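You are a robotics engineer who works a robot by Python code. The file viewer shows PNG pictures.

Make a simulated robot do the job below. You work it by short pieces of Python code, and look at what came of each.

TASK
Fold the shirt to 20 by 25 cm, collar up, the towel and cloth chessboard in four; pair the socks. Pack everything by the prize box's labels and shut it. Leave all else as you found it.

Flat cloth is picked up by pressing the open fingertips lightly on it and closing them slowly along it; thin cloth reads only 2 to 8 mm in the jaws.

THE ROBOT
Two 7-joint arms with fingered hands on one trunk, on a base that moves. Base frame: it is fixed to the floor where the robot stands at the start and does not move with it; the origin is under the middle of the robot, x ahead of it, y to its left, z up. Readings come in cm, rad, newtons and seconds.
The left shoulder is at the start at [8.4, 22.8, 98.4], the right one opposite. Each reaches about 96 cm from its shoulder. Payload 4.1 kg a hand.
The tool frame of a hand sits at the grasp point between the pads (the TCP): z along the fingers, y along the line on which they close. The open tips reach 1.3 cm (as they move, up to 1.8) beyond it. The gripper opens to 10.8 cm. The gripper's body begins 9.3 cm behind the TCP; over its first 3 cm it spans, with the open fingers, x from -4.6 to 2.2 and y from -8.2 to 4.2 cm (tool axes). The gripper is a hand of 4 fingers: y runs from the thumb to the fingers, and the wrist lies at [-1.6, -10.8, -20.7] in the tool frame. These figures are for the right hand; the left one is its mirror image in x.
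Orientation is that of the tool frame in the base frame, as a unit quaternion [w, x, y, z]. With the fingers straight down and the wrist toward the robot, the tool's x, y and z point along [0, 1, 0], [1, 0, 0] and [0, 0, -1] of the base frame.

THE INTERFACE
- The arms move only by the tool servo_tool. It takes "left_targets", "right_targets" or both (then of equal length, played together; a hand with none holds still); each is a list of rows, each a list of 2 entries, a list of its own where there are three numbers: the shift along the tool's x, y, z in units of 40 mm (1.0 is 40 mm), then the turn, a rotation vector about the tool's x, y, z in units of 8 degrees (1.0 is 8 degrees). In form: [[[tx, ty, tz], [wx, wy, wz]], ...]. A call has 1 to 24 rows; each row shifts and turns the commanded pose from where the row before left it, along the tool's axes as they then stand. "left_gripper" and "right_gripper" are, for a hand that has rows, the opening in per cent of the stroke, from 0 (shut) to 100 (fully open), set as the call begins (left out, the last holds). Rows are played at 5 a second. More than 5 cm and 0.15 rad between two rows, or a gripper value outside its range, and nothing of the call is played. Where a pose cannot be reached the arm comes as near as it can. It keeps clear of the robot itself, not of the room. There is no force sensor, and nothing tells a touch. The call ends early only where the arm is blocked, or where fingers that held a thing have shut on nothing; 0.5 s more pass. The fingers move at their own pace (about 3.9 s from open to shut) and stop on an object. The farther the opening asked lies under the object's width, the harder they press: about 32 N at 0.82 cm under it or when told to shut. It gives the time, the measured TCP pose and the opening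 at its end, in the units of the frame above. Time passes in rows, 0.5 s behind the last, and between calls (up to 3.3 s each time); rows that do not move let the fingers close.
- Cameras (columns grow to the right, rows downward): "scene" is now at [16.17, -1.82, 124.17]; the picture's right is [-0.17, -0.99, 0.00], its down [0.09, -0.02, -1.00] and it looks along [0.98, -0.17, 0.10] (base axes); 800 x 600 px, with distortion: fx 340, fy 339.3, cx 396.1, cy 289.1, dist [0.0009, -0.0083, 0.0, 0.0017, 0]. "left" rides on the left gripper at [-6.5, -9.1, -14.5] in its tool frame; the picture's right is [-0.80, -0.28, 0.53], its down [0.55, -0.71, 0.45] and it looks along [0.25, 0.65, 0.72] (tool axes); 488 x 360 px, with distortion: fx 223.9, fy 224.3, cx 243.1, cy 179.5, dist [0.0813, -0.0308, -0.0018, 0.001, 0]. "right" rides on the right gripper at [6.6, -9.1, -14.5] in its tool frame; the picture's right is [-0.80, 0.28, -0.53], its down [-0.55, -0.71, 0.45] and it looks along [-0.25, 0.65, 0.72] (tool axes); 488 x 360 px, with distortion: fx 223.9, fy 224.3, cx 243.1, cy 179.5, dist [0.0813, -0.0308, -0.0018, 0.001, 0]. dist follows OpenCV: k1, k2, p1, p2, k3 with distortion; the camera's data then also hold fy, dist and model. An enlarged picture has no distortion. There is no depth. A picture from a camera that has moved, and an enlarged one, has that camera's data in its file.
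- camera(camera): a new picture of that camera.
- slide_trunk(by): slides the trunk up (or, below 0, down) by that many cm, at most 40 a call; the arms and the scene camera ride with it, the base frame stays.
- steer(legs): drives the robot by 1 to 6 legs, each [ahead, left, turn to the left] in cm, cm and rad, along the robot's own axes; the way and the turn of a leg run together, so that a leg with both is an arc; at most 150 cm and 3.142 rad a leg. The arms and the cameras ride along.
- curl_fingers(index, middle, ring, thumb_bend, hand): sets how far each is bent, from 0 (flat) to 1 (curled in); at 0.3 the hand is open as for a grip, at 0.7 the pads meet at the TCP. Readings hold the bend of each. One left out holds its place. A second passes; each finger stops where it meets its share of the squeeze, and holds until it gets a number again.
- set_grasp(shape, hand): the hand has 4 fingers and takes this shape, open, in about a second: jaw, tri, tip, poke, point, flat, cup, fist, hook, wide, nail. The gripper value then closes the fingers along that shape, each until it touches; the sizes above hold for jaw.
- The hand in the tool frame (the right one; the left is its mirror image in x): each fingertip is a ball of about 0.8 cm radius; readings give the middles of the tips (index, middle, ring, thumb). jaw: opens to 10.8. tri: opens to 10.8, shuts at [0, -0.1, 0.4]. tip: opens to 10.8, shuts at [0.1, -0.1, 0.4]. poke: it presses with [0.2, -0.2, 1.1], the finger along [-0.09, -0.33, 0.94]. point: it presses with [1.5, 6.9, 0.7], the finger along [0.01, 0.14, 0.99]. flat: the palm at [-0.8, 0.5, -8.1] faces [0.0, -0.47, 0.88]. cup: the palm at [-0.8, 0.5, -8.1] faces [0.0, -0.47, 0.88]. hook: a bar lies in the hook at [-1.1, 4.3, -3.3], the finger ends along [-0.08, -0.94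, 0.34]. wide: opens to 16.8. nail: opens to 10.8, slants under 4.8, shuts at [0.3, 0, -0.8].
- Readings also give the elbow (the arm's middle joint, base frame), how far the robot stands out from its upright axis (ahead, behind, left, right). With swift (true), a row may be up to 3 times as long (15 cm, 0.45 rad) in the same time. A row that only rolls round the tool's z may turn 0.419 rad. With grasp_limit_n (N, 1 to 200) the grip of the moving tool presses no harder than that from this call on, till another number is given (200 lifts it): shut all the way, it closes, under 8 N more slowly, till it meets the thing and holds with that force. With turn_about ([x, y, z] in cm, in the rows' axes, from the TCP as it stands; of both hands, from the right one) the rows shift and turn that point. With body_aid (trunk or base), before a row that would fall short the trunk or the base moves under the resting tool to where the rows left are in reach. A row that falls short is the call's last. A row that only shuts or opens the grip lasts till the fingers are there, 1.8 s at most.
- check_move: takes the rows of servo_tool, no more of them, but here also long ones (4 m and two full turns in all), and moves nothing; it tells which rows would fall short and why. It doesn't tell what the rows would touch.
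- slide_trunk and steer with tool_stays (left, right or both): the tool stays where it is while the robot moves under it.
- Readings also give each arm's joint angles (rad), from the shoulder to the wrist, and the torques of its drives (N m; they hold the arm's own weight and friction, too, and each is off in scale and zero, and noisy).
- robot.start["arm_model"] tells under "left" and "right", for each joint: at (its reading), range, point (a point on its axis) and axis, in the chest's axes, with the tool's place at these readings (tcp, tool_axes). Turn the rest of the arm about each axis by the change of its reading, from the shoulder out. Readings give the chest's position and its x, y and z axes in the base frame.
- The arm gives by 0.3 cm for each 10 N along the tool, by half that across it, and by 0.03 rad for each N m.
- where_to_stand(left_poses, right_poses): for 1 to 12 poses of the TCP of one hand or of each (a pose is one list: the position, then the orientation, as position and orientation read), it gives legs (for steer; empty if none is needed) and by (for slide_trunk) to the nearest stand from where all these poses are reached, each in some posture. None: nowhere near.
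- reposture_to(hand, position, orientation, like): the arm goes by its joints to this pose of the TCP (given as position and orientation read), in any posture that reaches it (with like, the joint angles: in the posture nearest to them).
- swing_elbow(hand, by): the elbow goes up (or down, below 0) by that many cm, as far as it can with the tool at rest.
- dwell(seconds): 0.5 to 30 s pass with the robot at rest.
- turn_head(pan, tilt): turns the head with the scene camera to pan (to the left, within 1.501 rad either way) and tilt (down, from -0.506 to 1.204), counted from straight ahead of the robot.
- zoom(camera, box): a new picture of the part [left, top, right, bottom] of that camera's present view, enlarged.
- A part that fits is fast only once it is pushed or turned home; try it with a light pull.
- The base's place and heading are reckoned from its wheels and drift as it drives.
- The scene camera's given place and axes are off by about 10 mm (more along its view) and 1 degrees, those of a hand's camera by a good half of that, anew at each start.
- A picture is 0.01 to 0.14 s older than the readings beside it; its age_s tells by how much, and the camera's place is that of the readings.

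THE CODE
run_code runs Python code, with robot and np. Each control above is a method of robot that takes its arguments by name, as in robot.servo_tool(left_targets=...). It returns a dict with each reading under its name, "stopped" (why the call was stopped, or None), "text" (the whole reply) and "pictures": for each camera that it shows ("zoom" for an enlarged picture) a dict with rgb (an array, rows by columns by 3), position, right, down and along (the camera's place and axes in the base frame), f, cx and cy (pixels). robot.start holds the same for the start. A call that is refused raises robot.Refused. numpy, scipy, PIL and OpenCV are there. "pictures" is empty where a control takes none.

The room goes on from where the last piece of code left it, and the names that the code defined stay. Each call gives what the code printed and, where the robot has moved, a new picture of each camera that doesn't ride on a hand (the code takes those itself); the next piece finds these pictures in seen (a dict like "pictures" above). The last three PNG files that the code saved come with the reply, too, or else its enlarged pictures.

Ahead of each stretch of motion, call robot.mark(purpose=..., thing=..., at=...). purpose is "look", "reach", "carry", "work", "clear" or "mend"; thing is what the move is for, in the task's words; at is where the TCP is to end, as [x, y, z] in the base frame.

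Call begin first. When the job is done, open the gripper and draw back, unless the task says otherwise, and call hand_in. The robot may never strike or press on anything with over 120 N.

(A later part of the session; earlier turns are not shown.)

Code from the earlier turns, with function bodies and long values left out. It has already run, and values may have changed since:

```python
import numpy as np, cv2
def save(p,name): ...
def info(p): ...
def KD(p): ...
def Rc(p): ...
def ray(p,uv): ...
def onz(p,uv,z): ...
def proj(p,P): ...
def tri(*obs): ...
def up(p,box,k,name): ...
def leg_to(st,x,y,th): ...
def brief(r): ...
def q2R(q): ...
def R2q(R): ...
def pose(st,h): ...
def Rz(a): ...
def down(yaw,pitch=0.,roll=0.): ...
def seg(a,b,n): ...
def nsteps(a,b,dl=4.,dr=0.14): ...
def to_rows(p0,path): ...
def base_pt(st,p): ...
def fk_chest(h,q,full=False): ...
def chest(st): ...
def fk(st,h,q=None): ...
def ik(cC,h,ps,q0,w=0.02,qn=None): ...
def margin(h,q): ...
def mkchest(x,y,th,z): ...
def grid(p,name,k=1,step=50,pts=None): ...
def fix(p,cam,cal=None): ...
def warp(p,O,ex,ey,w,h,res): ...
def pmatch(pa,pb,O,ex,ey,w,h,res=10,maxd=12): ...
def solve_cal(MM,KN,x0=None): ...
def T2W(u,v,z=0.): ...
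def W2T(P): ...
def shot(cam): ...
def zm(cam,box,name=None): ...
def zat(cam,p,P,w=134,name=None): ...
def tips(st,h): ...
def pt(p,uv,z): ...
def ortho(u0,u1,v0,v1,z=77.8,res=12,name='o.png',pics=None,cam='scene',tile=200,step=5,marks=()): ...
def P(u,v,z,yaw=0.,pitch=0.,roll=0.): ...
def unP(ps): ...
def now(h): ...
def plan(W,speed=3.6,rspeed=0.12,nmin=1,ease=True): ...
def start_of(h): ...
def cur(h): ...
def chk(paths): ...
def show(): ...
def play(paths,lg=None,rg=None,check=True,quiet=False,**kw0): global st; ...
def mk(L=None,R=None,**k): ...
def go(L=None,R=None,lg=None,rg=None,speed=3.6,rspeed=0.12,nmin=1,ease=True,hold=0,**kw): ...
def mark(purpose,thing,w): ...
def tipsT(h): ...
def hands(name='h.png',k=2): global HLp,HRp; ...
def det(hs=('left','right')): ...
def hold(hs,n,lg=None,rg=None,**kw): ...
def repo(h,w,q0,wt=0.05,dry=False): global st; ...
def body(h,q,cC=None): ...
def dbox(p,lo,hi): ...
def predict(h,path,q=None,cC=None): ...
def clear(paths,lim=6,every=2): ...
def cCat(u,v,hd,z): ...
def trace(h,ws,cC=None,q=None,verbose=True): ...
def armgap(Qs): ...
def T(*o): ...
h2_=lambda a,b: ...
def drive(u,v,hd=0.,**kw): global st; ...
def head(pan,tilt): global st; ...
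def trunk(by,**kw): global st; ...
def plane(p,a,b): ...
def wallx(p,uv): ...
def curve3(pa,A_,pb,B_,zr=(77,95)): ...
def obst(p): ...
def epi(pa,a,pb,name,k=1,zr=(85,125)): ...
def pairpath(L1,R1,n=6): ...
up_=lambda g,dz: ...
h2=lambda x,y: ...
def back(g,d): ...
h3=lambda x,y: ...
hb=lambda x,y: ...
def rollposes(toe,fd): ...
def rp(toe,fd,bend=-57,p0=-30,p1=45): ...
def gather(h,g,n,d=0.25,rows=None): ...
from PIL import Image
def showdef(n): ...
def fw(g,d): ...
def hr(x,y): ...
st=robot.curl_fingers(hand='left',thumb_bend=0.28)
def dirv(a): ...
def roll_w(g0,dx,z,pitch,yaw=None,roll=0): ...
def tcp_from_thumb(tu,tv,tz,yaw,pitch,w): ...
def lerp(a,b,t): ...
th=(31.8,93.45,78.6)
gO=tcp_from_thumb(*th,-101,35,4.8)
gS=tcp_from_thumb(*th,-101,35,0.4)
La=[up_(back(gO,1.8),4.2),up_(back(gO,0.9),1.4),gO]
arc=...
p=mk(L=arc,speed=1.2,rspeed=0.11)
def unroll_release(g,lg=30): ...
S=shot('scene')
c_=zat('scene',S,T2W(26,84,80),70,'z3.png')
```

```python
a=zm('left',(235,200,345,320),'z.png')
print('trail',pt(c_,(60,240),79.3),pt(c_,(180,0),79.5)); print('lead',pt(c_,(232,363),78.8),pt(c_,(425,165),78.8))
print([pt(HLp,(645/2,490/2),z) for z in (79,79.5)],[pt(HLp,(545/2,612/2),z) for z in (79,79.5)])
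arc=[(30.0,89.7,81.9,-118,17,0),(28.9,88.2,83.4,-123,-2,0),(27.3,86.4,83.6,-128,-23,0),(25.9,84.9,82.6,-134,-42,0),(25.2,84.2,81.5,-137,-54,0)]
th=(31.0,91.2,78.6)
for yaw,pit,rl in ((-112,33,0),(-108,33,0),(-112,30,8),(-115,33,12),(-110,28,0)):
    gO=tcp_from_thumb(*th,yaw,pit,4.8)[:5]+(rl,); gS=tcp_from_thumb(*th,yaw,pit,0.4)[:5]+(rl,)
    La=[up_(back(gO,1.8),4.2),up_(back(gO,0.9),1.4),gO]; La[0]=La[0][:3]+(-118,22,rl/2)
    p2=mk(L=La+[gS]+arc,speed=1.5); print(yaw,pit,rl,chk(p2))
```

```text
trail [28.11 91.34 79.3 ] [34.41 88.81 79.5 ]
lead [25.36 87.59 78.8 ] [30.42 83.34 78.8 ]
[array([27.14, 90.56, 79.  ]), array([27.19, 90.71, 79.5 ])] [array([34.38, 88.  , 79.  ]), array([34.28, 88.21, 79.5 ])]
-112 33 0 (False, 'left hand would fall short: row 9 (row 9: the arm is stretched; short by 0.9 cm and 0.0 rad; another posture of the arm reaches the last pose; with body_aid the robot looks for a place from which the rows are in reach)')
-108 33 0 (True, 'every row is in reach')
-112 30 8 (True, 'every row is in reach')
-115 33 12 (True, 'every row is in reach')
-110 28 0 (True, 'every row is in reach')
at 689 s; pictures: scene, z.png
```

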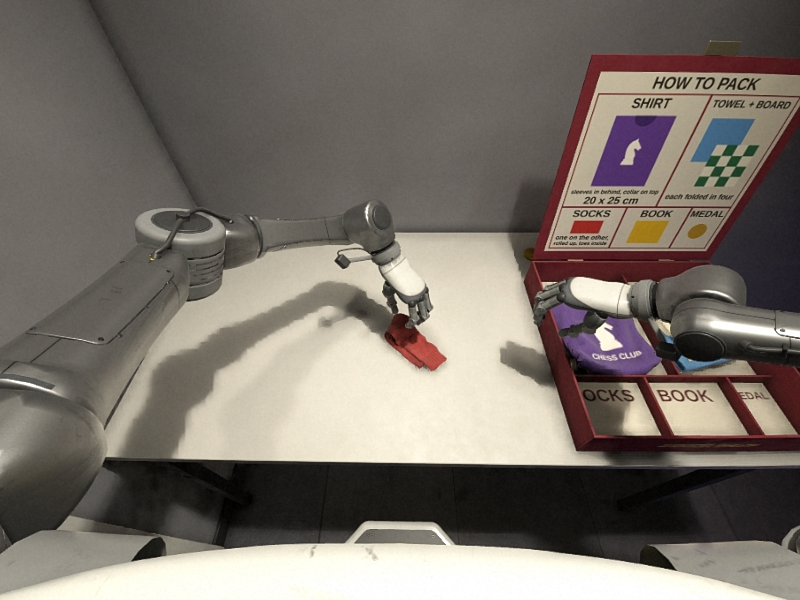

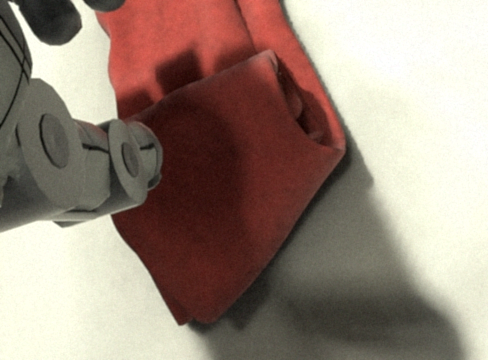

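```python
th=(30.9,90.75,78.6)
gO=tcp_from_thumb(*th,-111,31,4.8)[:5]+(4,); gS=tcp_from_thumb(*th,-111,31,0.4)[:5]+(4,)
La=[up_(back(gO,2.2),4.6),up_(back(gO,1.2),1.4),gO]; La[0]=La[0][:3]+(-118,20,2)
mark('reach','socks (back edge of the roll)',gO)
go(L=La,lg=45,speed=1.6,quiet=True)
mark('work','socks (roll up)',arc[-1])
play({'left':[P(*lerp(gO,gS,min(1,(i+0.6)/8))) for i in range(9)]},lg=0)
print(st['left_bend'])
S=shot('scene')
c_=zat('scene',S,T2W(28,87,80),70,'z3.png')
b=zm('left',(195,160,315,280),'z2.png')
```

```text
t 693.8 stopped None base [-30.83  87.73] -0.003 chest 129.6
  left [  30.79   90.21   79.68 -111.3    31.7     4.25] err [0.15 0.13 0.24] w 0.4 elbow [  9. 114. 107.] q [ 0.9   0.28 -1.36  0.33 -0.45  1.42  0.86]
  right [19.93 57.98 96.02 55.33 13.97 -0.07] err [-0.07 -0.02  0.02] w 3.17 elbow [-12.  27. 130.] q [ 0.67  1.55 -1.22  2.25  1.28 -0.21 -0.07]
[0.64, 0.66, 0.71, 0.7]
at 694 s; pictures: scene, z3.png, z2.png
```

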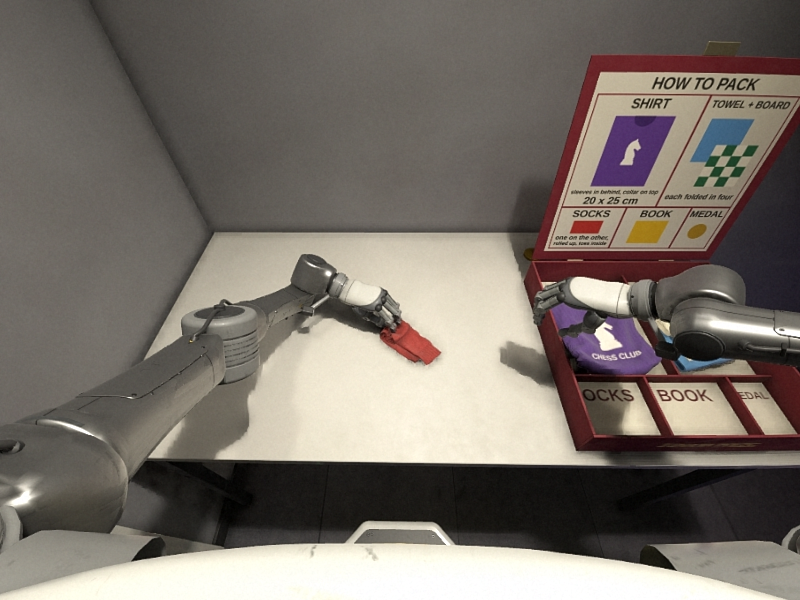

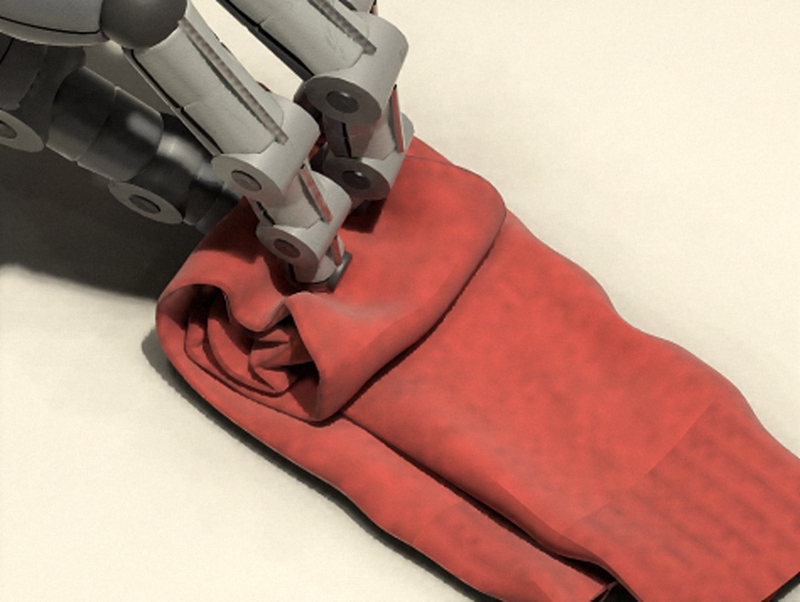

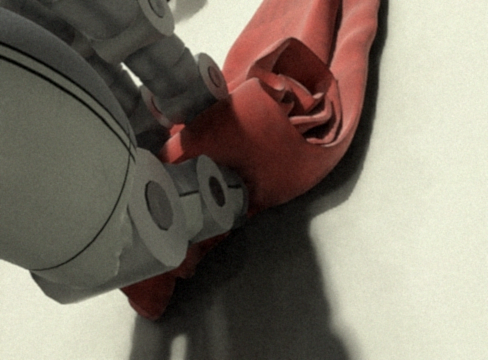

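```python
arc=[(30.2,89.5,81.9,-115,16,3),(29.1,88.0,83.4,-121,-3,0),(27.5,86.1,83.7,-127,-23,0),(26.0,84.4,82.8,-132,-42,0),(25.3,83.6,81.6,-134,-55,0)]
p=mk(L=arc,speed=1.2,rspeed=0.11); print(chk(p))
play(p)
S=shot('scene')
c_=zat('scene',S,T2W(26,84,81),70,'z3.png')
b=zm('left',(175,140,315,280),'z2.png')
```

```text
(True, 'every row is in reach')
t 697.9 stopped None base [-30.83  87.73] -0.003 chest 129.59
  left [  25.33   83.77   81.56 -133.81  -54.96    0.23] err [ 0.03  0.17 -0.04] w 0.08 elbow [ 14.  98. 126.] q [ 1.57  0.   -2.12  1.08 -1.52  0.98  2.27]
  right [20.   57.93 96.01 55.33 13.97 -0.07] err [-0.   -0.07  0.01] w 3.17 elbow [-13.  27. 130.] q [ 0.67  1.55 -1.21  2.25  1.26 -0.21 -0.07]
at 699 s; pictures: scene, z3.png, z2.png
```

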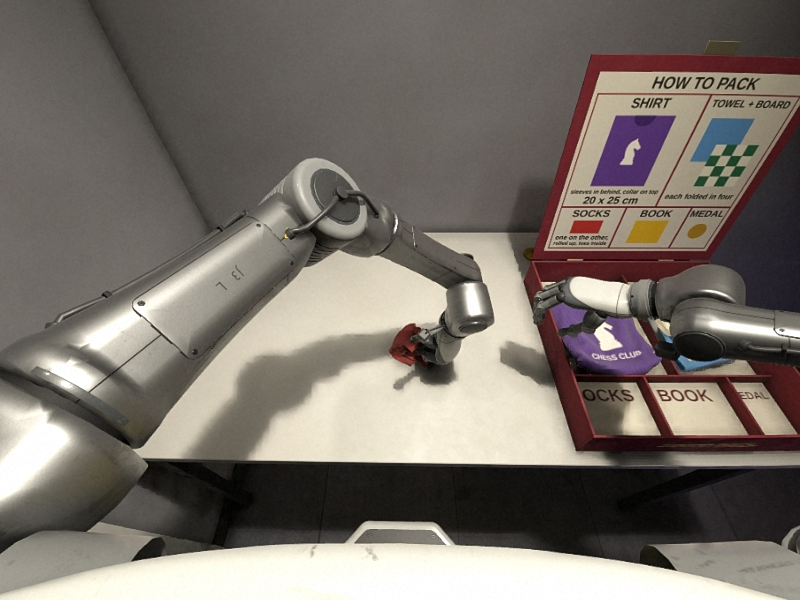

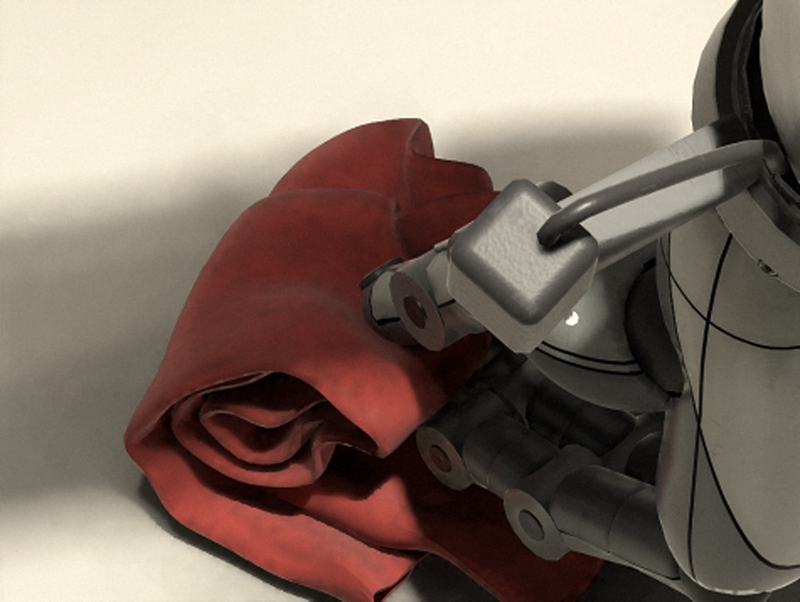

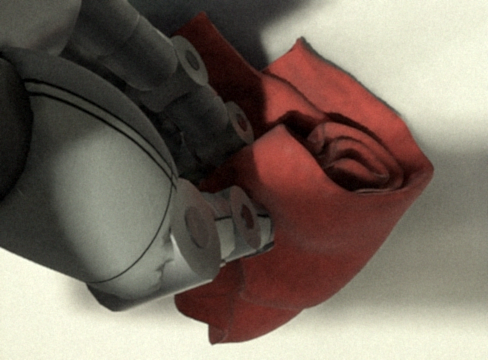

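```python
g=arc[-1]; ws=[]
for df,dz,dp in ((0,0.25,0),(0.2,0.6,0),(0.6,0.9,0),(1.1,1.2,0),(1.7,1.4,0),(2.3,1.55,0),(2.9,1.8,1),(3.4,2.8,5),(3.4,4.4,12),(2.8,6.0,20)):
    q=np.array(g[:2])+df*dirv(g[3]); ws.append((q[0],q[1],g[2]+dz,g[3]+0.12*dp,g[4]+dp,0))
for end in [(48,98,92,-88,18,15),(50,98,94,-85,15,22),(52,96,94,-85,15,30)]:
    W=[ws[-1],(31,88,91,-115,-10,5),end]
    pp=plan({'left':W},speed=3.2,rspeed=0.13)
    full={'left':[P(*w) for w in ws]+pp['left']}
    print(end,chk(full)); clear(full)
```

```text
(48, 98, 92, -88, 18, 15) (True, 'every row is in reach')
 clear left {} end q [ 1.05  0.54 -1.23  0.6  -0.6   0.93  1.2 ] min margin 0.38
(50, 98, 94, -85, 15, 22) (True, 'every row is in reach')
 clear left {} end q [ 1.05  0.6  -1.21  0.76 -0.7   0.73  1.27] min margin 0.38
(52, 96, 94, -85, 15, 30) (True, 'every row is in reach')
 clear left {} end q [ 1.03  0.56 -1.16  0.78 -0.74  0.59  1.2 ] min margin 0.38
at 699 s; pictures: scene
```

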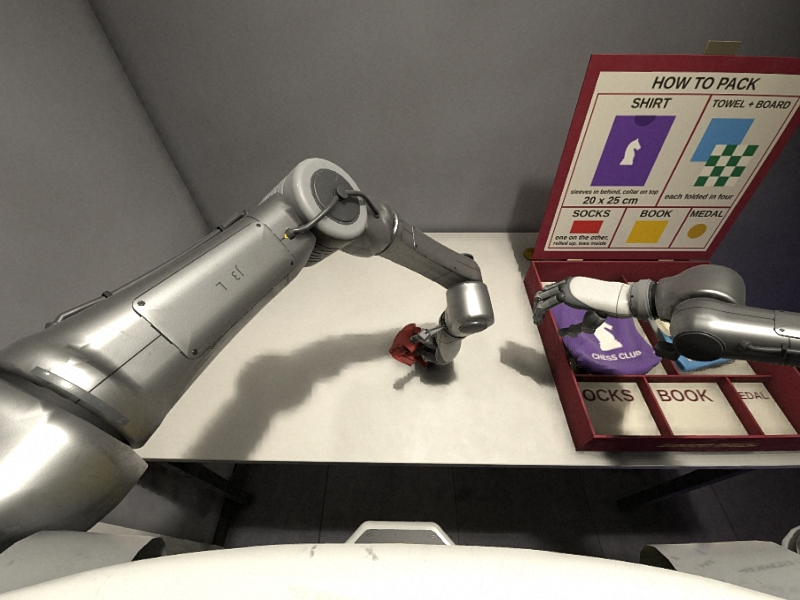

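```python
end=(47.5,97,92,-90,18,10)
pp=plan({'left':[ws[-1],(31,88,91,-115,-10,4),end]},speed=3.2,rspeed=0.13)
full={'left':[P(*w) for w in ws]+pp['left']}
mark('clear','socks',end)
play(full,lg=30)
S=shot('scene'); hands('h.png')
ortho(12,40,68,98,z=78.5,res=30,name='o.png')
HLz=zm('left',(120,40,260,145),'z.png')
```

```text
t 704.1 stopped None base [-30.83  87.73] -0.003 chest 129.59
  left [ 47.43  97.31  91.89 -89.91  18.06  10.03] err [-0.07  0.31 -0.11] w 3.38 elbow [ 13. 120. 116.] q [ 1.1   0.48 -1.29  0.46 -0.55  1.07  1.2 ]
  right [19.97 58.01 96.02 55.33 13.97 -0.07] err [-0.03  0.01  0.02] w 3.17 elbow [-13.  27. 130.] q [ 0.67  1.55 -1.22  2.25  1.27 -0.21 -0.07]
at 704 s; pictures: scene, h.png, o.png, z.png
```

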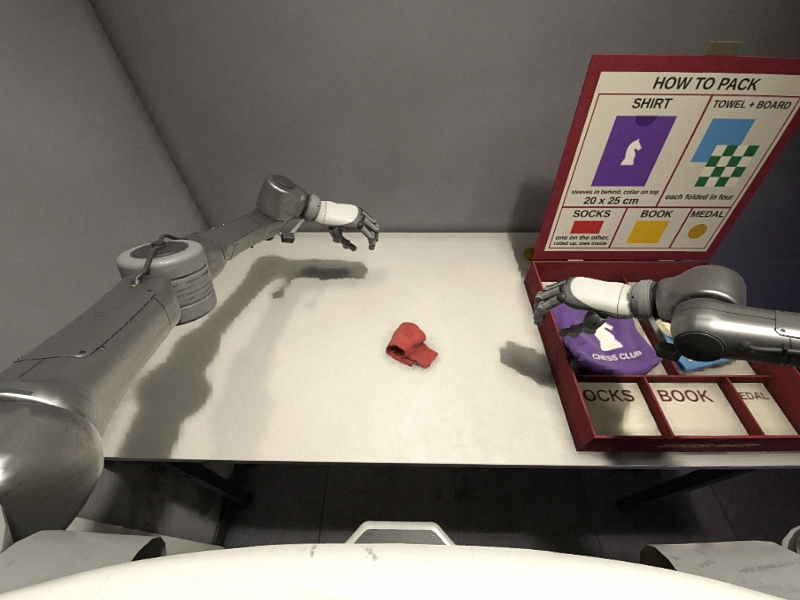

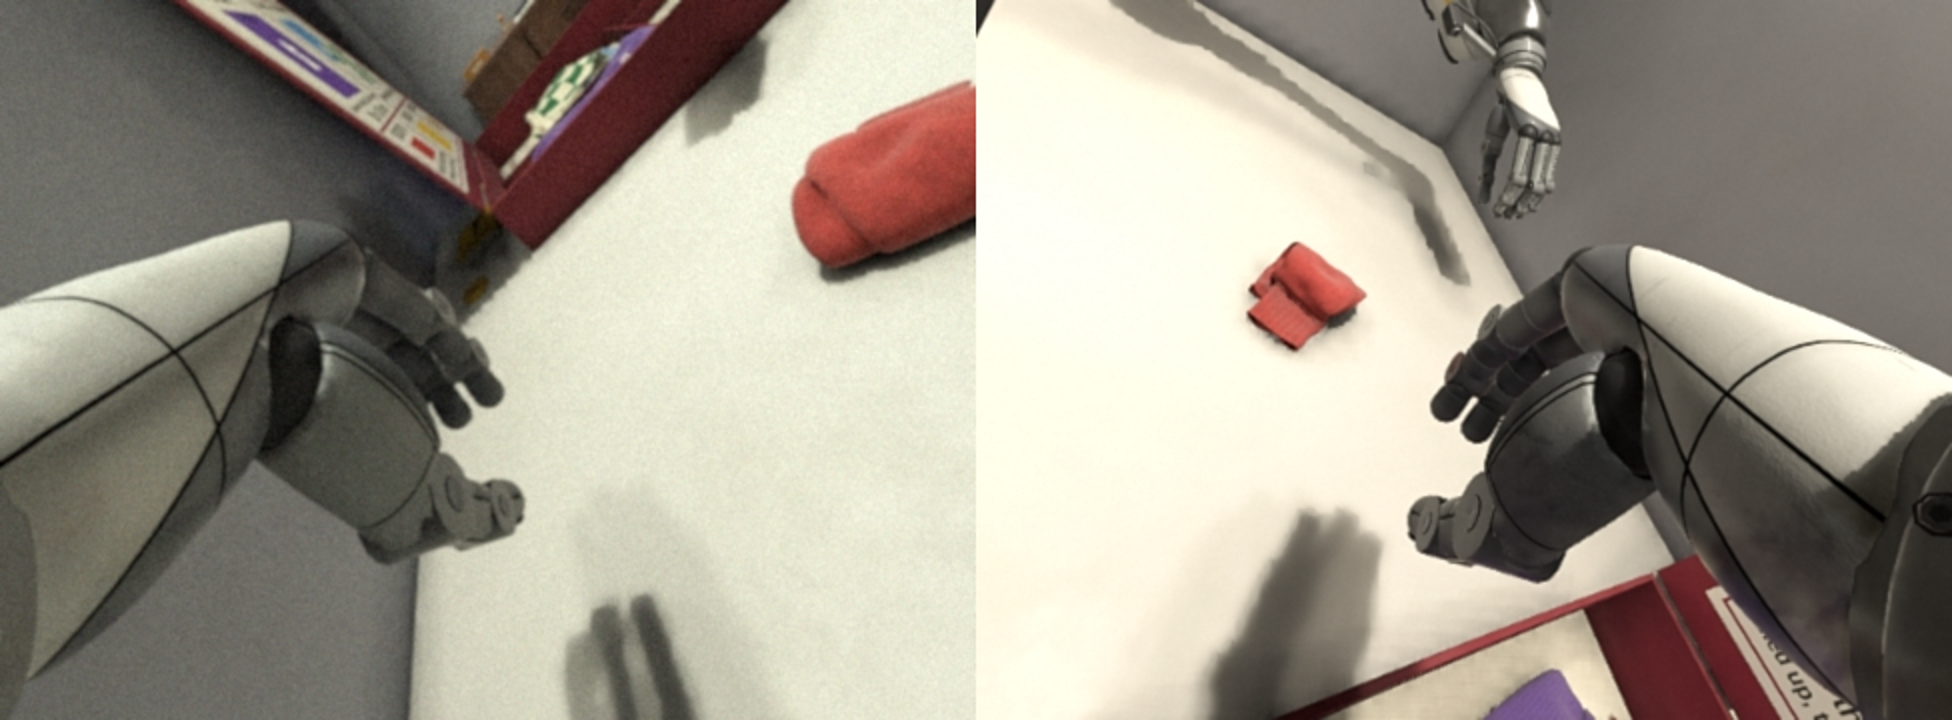

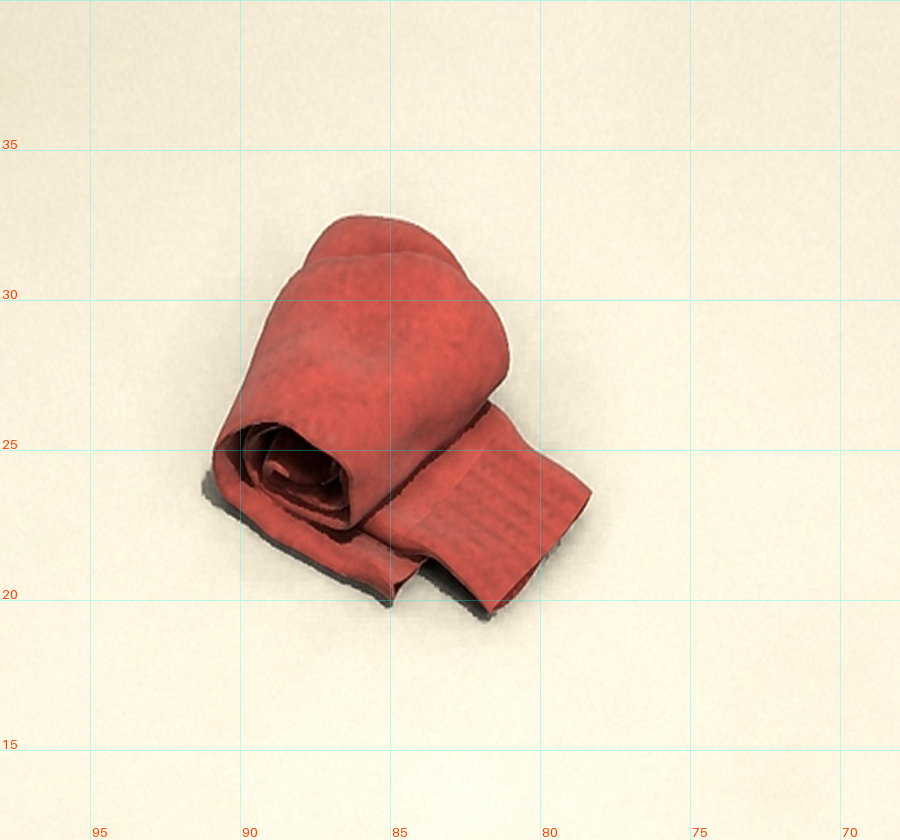

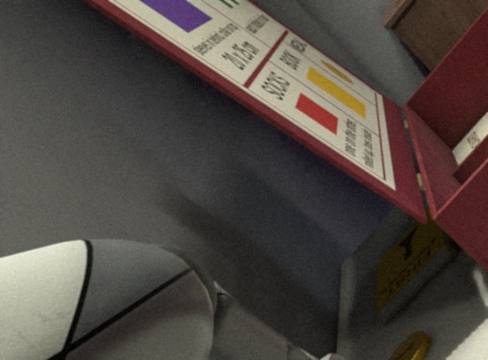

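```python
HLz=zm('left',(205,92,287,162),'z.png')
im=np.clip((HLz['rgb'].astype(float)/255)**0.6*255*1.15,0,255).astype(np.uint8)
Image.fromarray(im).resize((im.shape[1]*2,im.shape[0]*2),Image.LANCZOS).save('z.png')
print(W2T(HLz['position']),HLz['rgb'].shape)
ortho(44,74,0,60,z=78.4,res=16,name='o.png',pics=[HLz])
```

```text
[ 38.61 110.24 101.74] (360, 488, 3)
at 704 s; pictures: z.png, o.png
```

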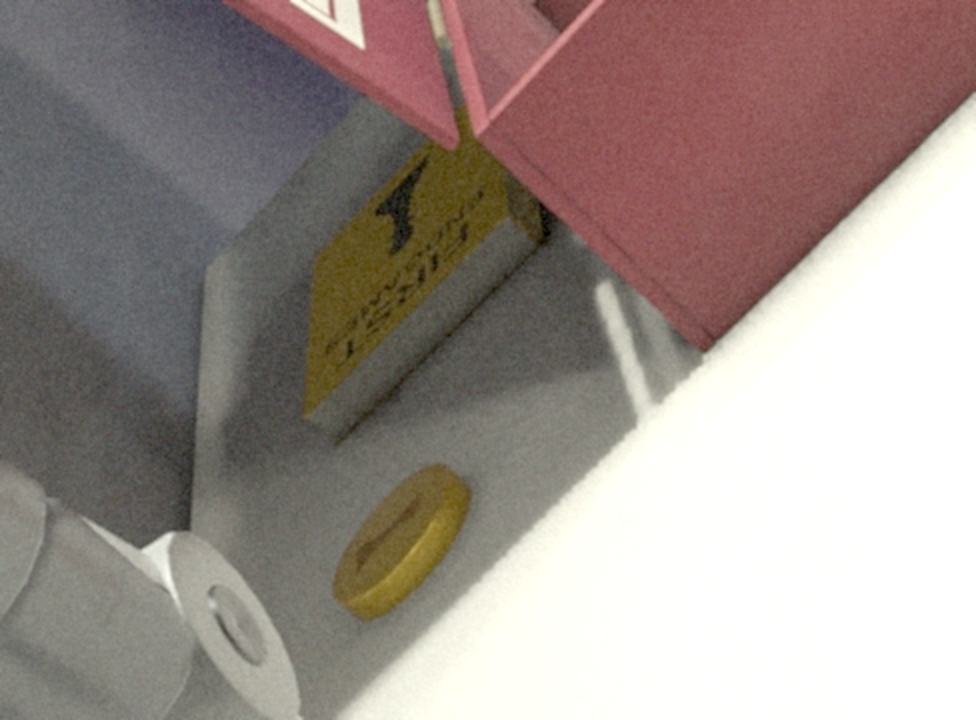

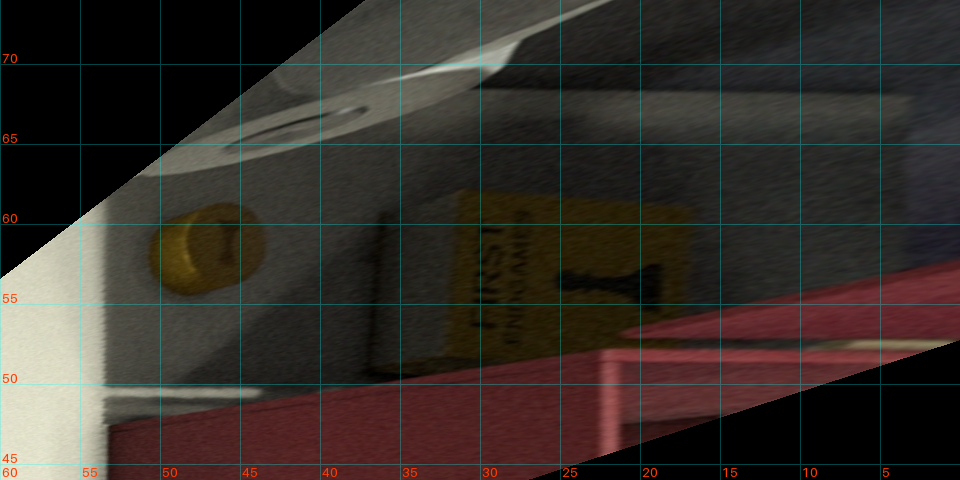

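```python
q=lambda x,y:(x/2,y/2)
print('table corner',pt(HLz,q(208,266),77.6),'box corner',pt(HLz,q(709,347),77.6))
print('book bottom',pt(HLz,q(336,442),77.6),pt(HLz,q(541,243),77.6))
for z in (79.1,79.3,79.5): print(z,'book top',pt(HLz,q(304,418),z),pt(HLz,q(511,216),z),pt(HLz,q(315,260),z))
for z in (78.4,78.6): print(z,'medal top',[np.round(pt(HLz,q(*p_),z)[:2],1) for p_ in ((334,592),(441,465),(372,520),(405,555))])
print('medal bottom',[np.round(pt(HLz,q(*p_),77.6)[:2],1) for p_ in ((366,619),(471,493),(432,572))])
```

```text
table corner [68.85 -0.38 77.6 ] box corner [47.51 51.24 77.6 ]
book bottom [61.42 33.46 77.6 ] [51.35 34.55 77.6 ]
79.1 book top [61.42 33.71 79.1 ] [51.3  34.99 79.1 ] [60.28 20.   79.1 ]
79.3 book top [61.22 34.39 79.3 ] [51.19 35.65 79.3 ] [60.09 20.79 79.3 ]
79.5 book top [61.02 35.06 79.5 ] [51.08 36.32 79.5 ] [59.9  21.59 79.5 ]
78.4 medal top [array([61.3, 46.2]), array([56.4, 45.1]), array([59.4, 44.1]), array([58.3, 48.3])]
78.6 medal top [array([61.1, 46.8]), array([56.3, 45.6]), array([59.2, 44.7]), array([58.1, 48.8])]
medal bottom [array([60.8, 47.7]), array([56.1, 46.4]), array([58. , 48.7])]
at 704 s; pictures: none, as the robot has not moved
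```

```python
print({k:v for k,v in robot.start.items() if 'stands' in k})
a=zm('left',(200,0,330,70),'z.png')
im=np.clip((a['rgb'].astype(float)/255)**0.7*255*1.1,0,255).astype(np.uint8)
Image.fromarray(im).resize((im.shape[1]*2,im.shape[0]*2),Image.LANCZOS).save('z.png')
im=robot.start['pictures']['scene']['rgb']; Image.fromarray(np.clip((im/255)**0.7*255,0,255).astype(np.uint8)).resize((1200,900)).save('s0.png')
import glob; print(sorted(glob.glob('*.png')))
showdef('obst'); showdef('body')
```

```text
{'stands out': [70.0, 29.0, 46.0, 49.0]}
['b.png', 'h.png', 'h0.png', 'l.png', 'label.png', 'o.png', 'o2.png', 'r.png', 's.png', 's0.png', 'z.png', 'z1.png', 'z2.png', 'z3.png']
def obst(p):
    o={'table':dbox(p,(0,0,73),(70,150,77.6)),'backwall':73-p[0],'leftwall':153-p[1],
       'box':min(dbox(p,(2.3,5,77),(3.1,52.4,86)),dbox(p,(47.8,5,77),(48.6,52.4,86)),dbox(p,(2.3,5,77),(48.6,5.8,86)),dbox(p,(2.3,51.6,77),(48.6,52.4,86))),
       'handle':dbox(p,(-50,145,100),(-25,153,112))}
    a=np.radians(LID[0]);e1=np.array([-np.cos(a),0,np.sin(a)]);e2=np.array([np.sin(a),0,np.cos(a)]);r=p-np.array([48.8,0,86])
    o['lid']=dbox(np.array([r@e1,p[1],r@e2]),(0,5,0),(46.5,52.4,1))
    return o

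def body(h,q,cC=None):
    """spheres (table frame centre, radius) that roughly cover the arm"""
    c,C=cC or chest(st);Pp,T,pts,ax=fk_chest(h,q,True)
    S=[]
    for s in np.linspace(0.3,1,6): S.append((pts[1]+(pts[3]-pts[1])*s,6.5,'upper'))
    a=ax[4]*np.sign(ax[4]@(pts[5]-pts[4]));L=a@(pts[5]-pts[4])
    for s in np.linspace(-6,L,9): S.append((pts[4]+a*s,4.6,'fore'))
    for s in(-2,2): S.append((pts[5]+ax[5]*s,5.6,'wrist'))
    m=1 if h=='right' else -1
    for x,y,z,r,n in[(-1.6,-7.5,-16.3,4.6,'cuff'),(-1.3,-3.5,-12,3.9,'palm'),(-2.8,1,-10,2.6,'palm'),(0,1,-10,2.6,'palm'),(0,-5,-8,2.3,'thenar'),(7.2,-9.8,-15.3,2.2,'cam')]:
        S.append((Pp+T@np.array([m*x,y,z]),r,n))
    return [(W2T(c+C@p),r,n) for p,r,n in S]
at 704 s; pictures: z.png, s0.png
```

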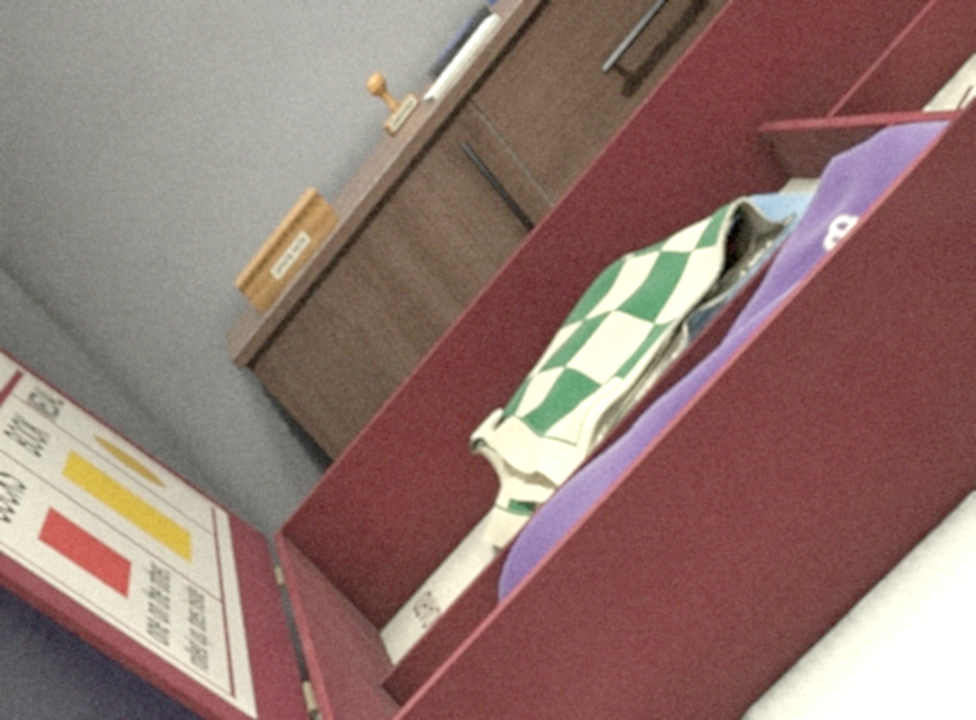

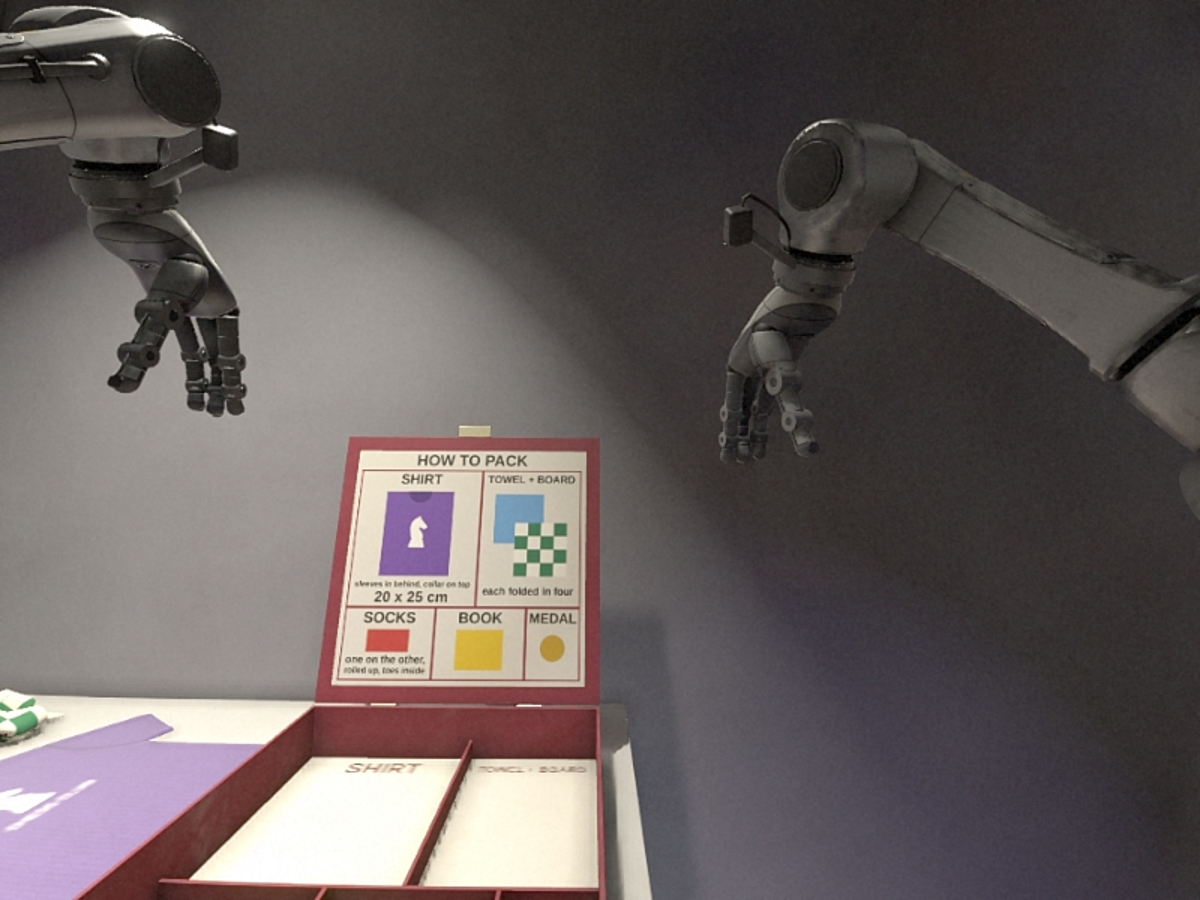

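```python
gR=(25.7,87.4,80.8,57,-25,0)
Ra=[(22,72,94,56,-2,0),(25.3,86.5,87.5,57,-22,0),gR]
Rb=[(26.3,88.4,79.9,57,-25,0),(26,87,90,57,-15,0),(20,68,98,57,0,0),(10,48,98.5,60,8,0),(7.8,41,94,62,10,0),(7.8,40.5,89.5,62,12,0),(9.3,43.5,85,62,16,0),(10.2,45,82,62,22,0)]
p=mk(R=Ra+Rb,speed=3.0); print(chk(p)); Qs=clear(p)
for q_ in Qs['right'][::2]: print(np.round(q_,2))
```

```text
(True, 'every row is in reach')
 clear right {('thenar', 'box'): (1.5, 38), ('wrist', 'box'): (4.0, 38), ('cuff', 'box'): (4.0, 38), ('palm', 'box'): (3.5, 38)} end q [ 0.17  1.45 -0.86  1.66  2.86 -0.67 -1.99] min margin 0.0
[ 0.65  1.41 -1.13  2.26  1.02 -0.44  0.2 ]
[ 0.87  1.02 -1.22  2.19  0.9  -0.93  0.44]
[ 1.06  0.62 -1.34  1.87  1.01 -1.18  0.49]
[ 1.04  0.42 -1.42  1.56  1.   -1.13  0.41]
[ 1.03  0.68 -1.29  1.95  0.95 -1.11  0.5 ]
[ 0.9   1.04 -1.18  2.24  0.96 -0.95  0.44]
[ 0.74  1.42 -1.14  2.37  1.06 -0.63  0.25]
[ 0.64  1.77 -1.16  2.39  1.66 -0.32 -0.43]
[ 0.53  1.88 -1.12  2.06  2.73 -0.53 -1.6 ]
[ 0.33  1.62 -1.04  1.8   2.86 -0.58 -1.91]
at 704 s; pictures: scene
```

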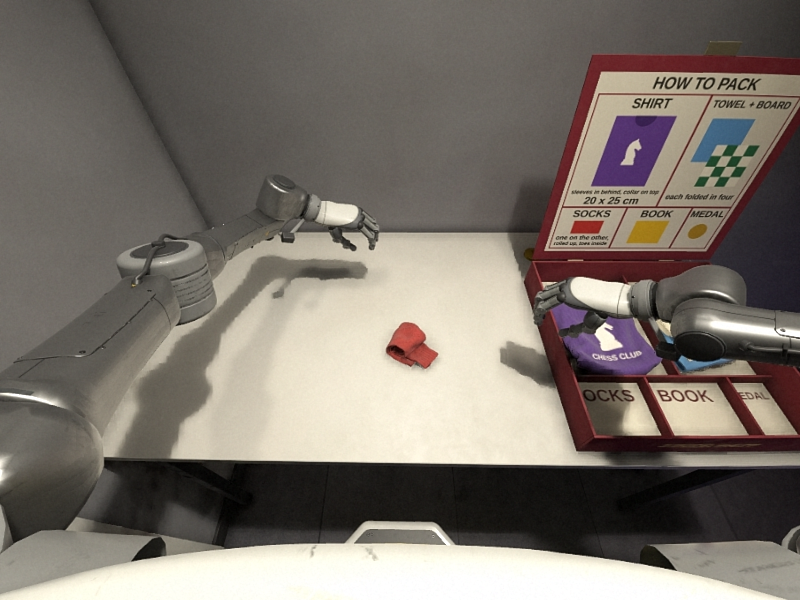

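```python
mark('reach','socks (the roll)',gR)
p=mk(R=Ra[:2]+[up_(gR,2.0)],speed=3.2); print(chk(p)); 
play(p,rg=62)
S=shot('scene'); hands('h.png')
c_=zat('scene',S,T2W(26,86,81),70,'z3.png')
print(tipsT('right'))
```

```text
(True, 'every row is in reach')
t 707.7 stopped None base [-30.83  87.73] -0.003 chest 129.61
  left [ 47.5   97.41  91.87 -90.03  18.05  10.05] err [-0.    0.41 -0.13] w 3.38 elbow [ 13. 120. 116.] q [ 1.1   0.48 -1.29  0.47 -0.56  1.07  1.2 ]
  right [ 25.76  87.26  82.73  57.01 -25.27  -0.12] err [ 0.06 -0.14 -0.07] w 6.72 elbow [ 12.  55. 114.] q [ 1.05  0.46 -1.41  1.64  1.02 -1.18  0.43]
[[26.87 90.75 80.63]
 [28.51 89.73 80.59]
 [30.18 88.84 80.8 ]
 [23.97 83.83 84.22]]
at 708 s; pictures: scene, h.png, z3.png
```

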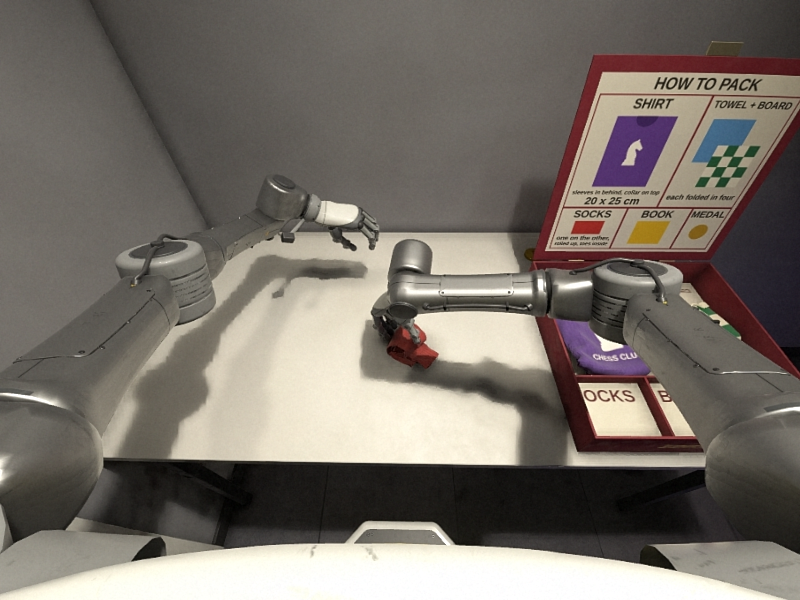

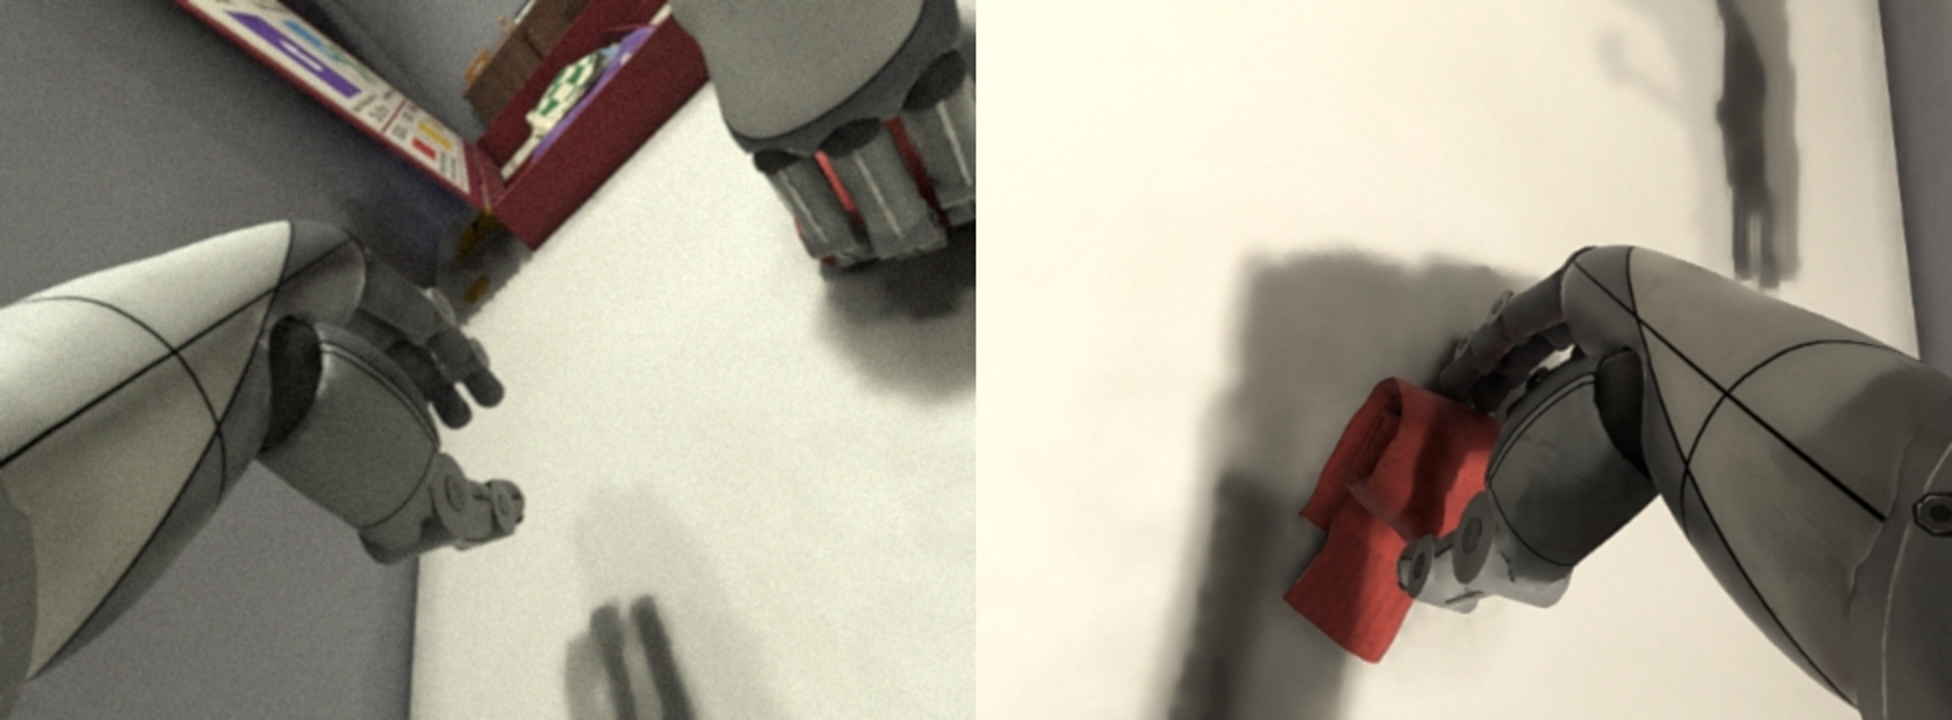

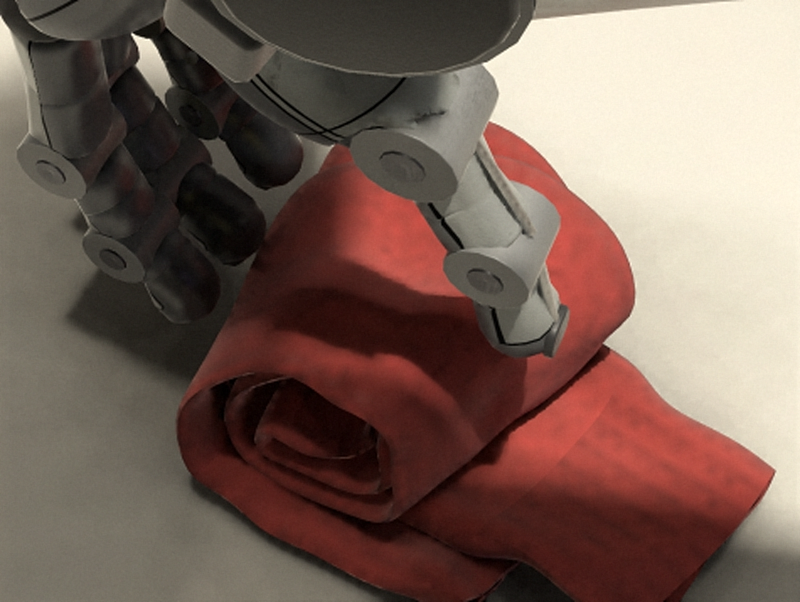

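```python
gR=(25.3,87.3,80.4,57,-19,0)
go(R=[gR],speed=1.0,quiet=True)
g1=fw(gR,1.0); g1=(g1[0],g1[1],79.85,57,-19,0)
play({'right':[P(*lerp(gR,g1,min(1,(i+0.5)/8))) for i in range(11)]},rg=14,grasp_limit_n=9)
print(st['right_bend'])
S=shot('scene')
c_=zat('scene',S,T2W(26,86,81),70,'z3.png')
b=zm('right',(135,160,295,320),'z2.png')
```

```text
t 712.7 stopped None base [-30.83  87.73] -0.003 chest 129.61
  left [ 47.49  97.4   91.88 -90.03  18.05  10.05] err [-0.01  0.4  -0.12] w 3.38 elbow [ 13. 120. 116.] q [ 1.1   0.48 -1.29  0.47 -0.56  1.07  1.2 ]
  right [ 25.83  88.05  79.81  57.01 -19.31  -0.  ] err [-0.01 -0.08 -0.04] w 0.84 elbow [ 10.  55. 111.] q [ 0.97  0.46 -1.41  1.63  0.9  -1.06  0.44]
[0.67, 0.67, 0.71, 0.67]
at 713 s; pictures: scene, z3.png, z2.png
```

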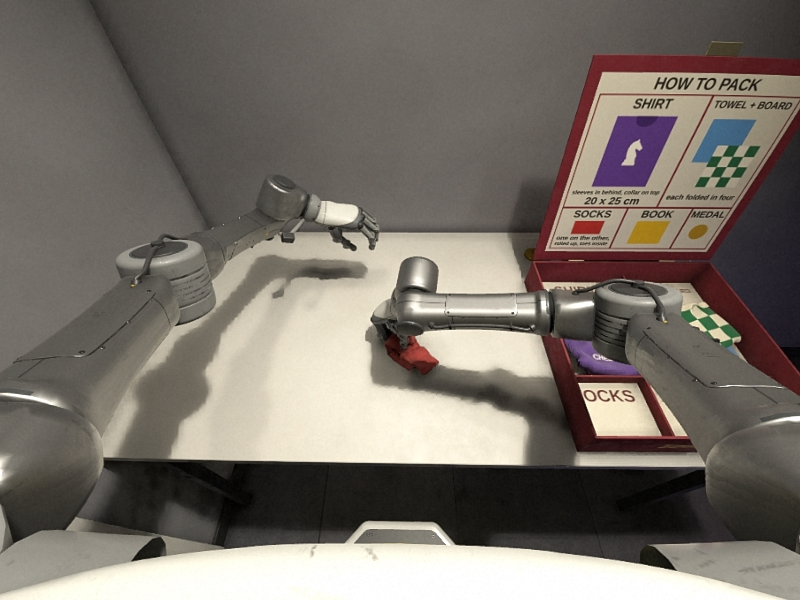

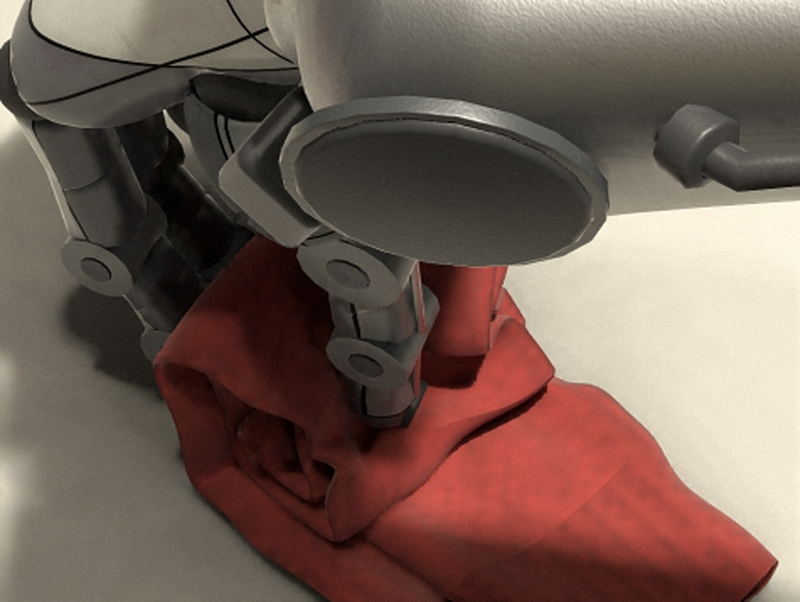

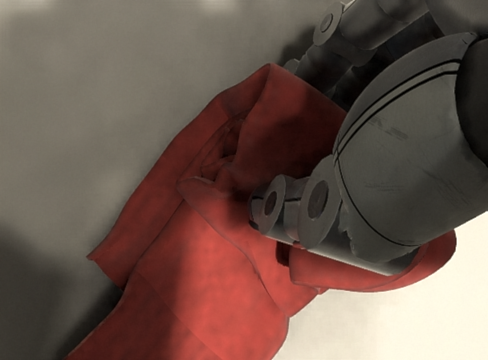

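```python
Rb=[(25.8,87.8,84,57,-15,0),(24.5,84,92,58,-4,0),(19,70,99,60,4,0)]
mark('carry','socks (the roll, to SOCKS)',(10,44,82))
p=mk(R=Rb,speed=2.2); print(chk(p)); play(p)
S=shot('scene'); hands('h.png')
c_=zat('scene',S,T2W(19,70,95),110,'z3.png')
```

```text
(True, 'every row is in reach')
t 716.9 stopped None base [-30.83  87.73] -0.003 chest 129.65
  left [ 47.47  97.29  91.9  -90.03  18.05  10.05] err [-0.03  0.29 -0.1 ] w 3.38 elbow [ 13. 120. 116.] q [ 1.1   0.48 -1.29  0.46 -0.55  1.08  1.2 ]
  right [18.98 69.97 99.   59.79  3.91 -0.09] err [-0.02 -0.03  0.  ] w 0.94 elbow [ -5.  30. 124.] q [ 0.78  1.28 -1.13  2.38  0.97 -0.72  0.34]
at 718 s; pictures: scene, h.png, z3.png
```

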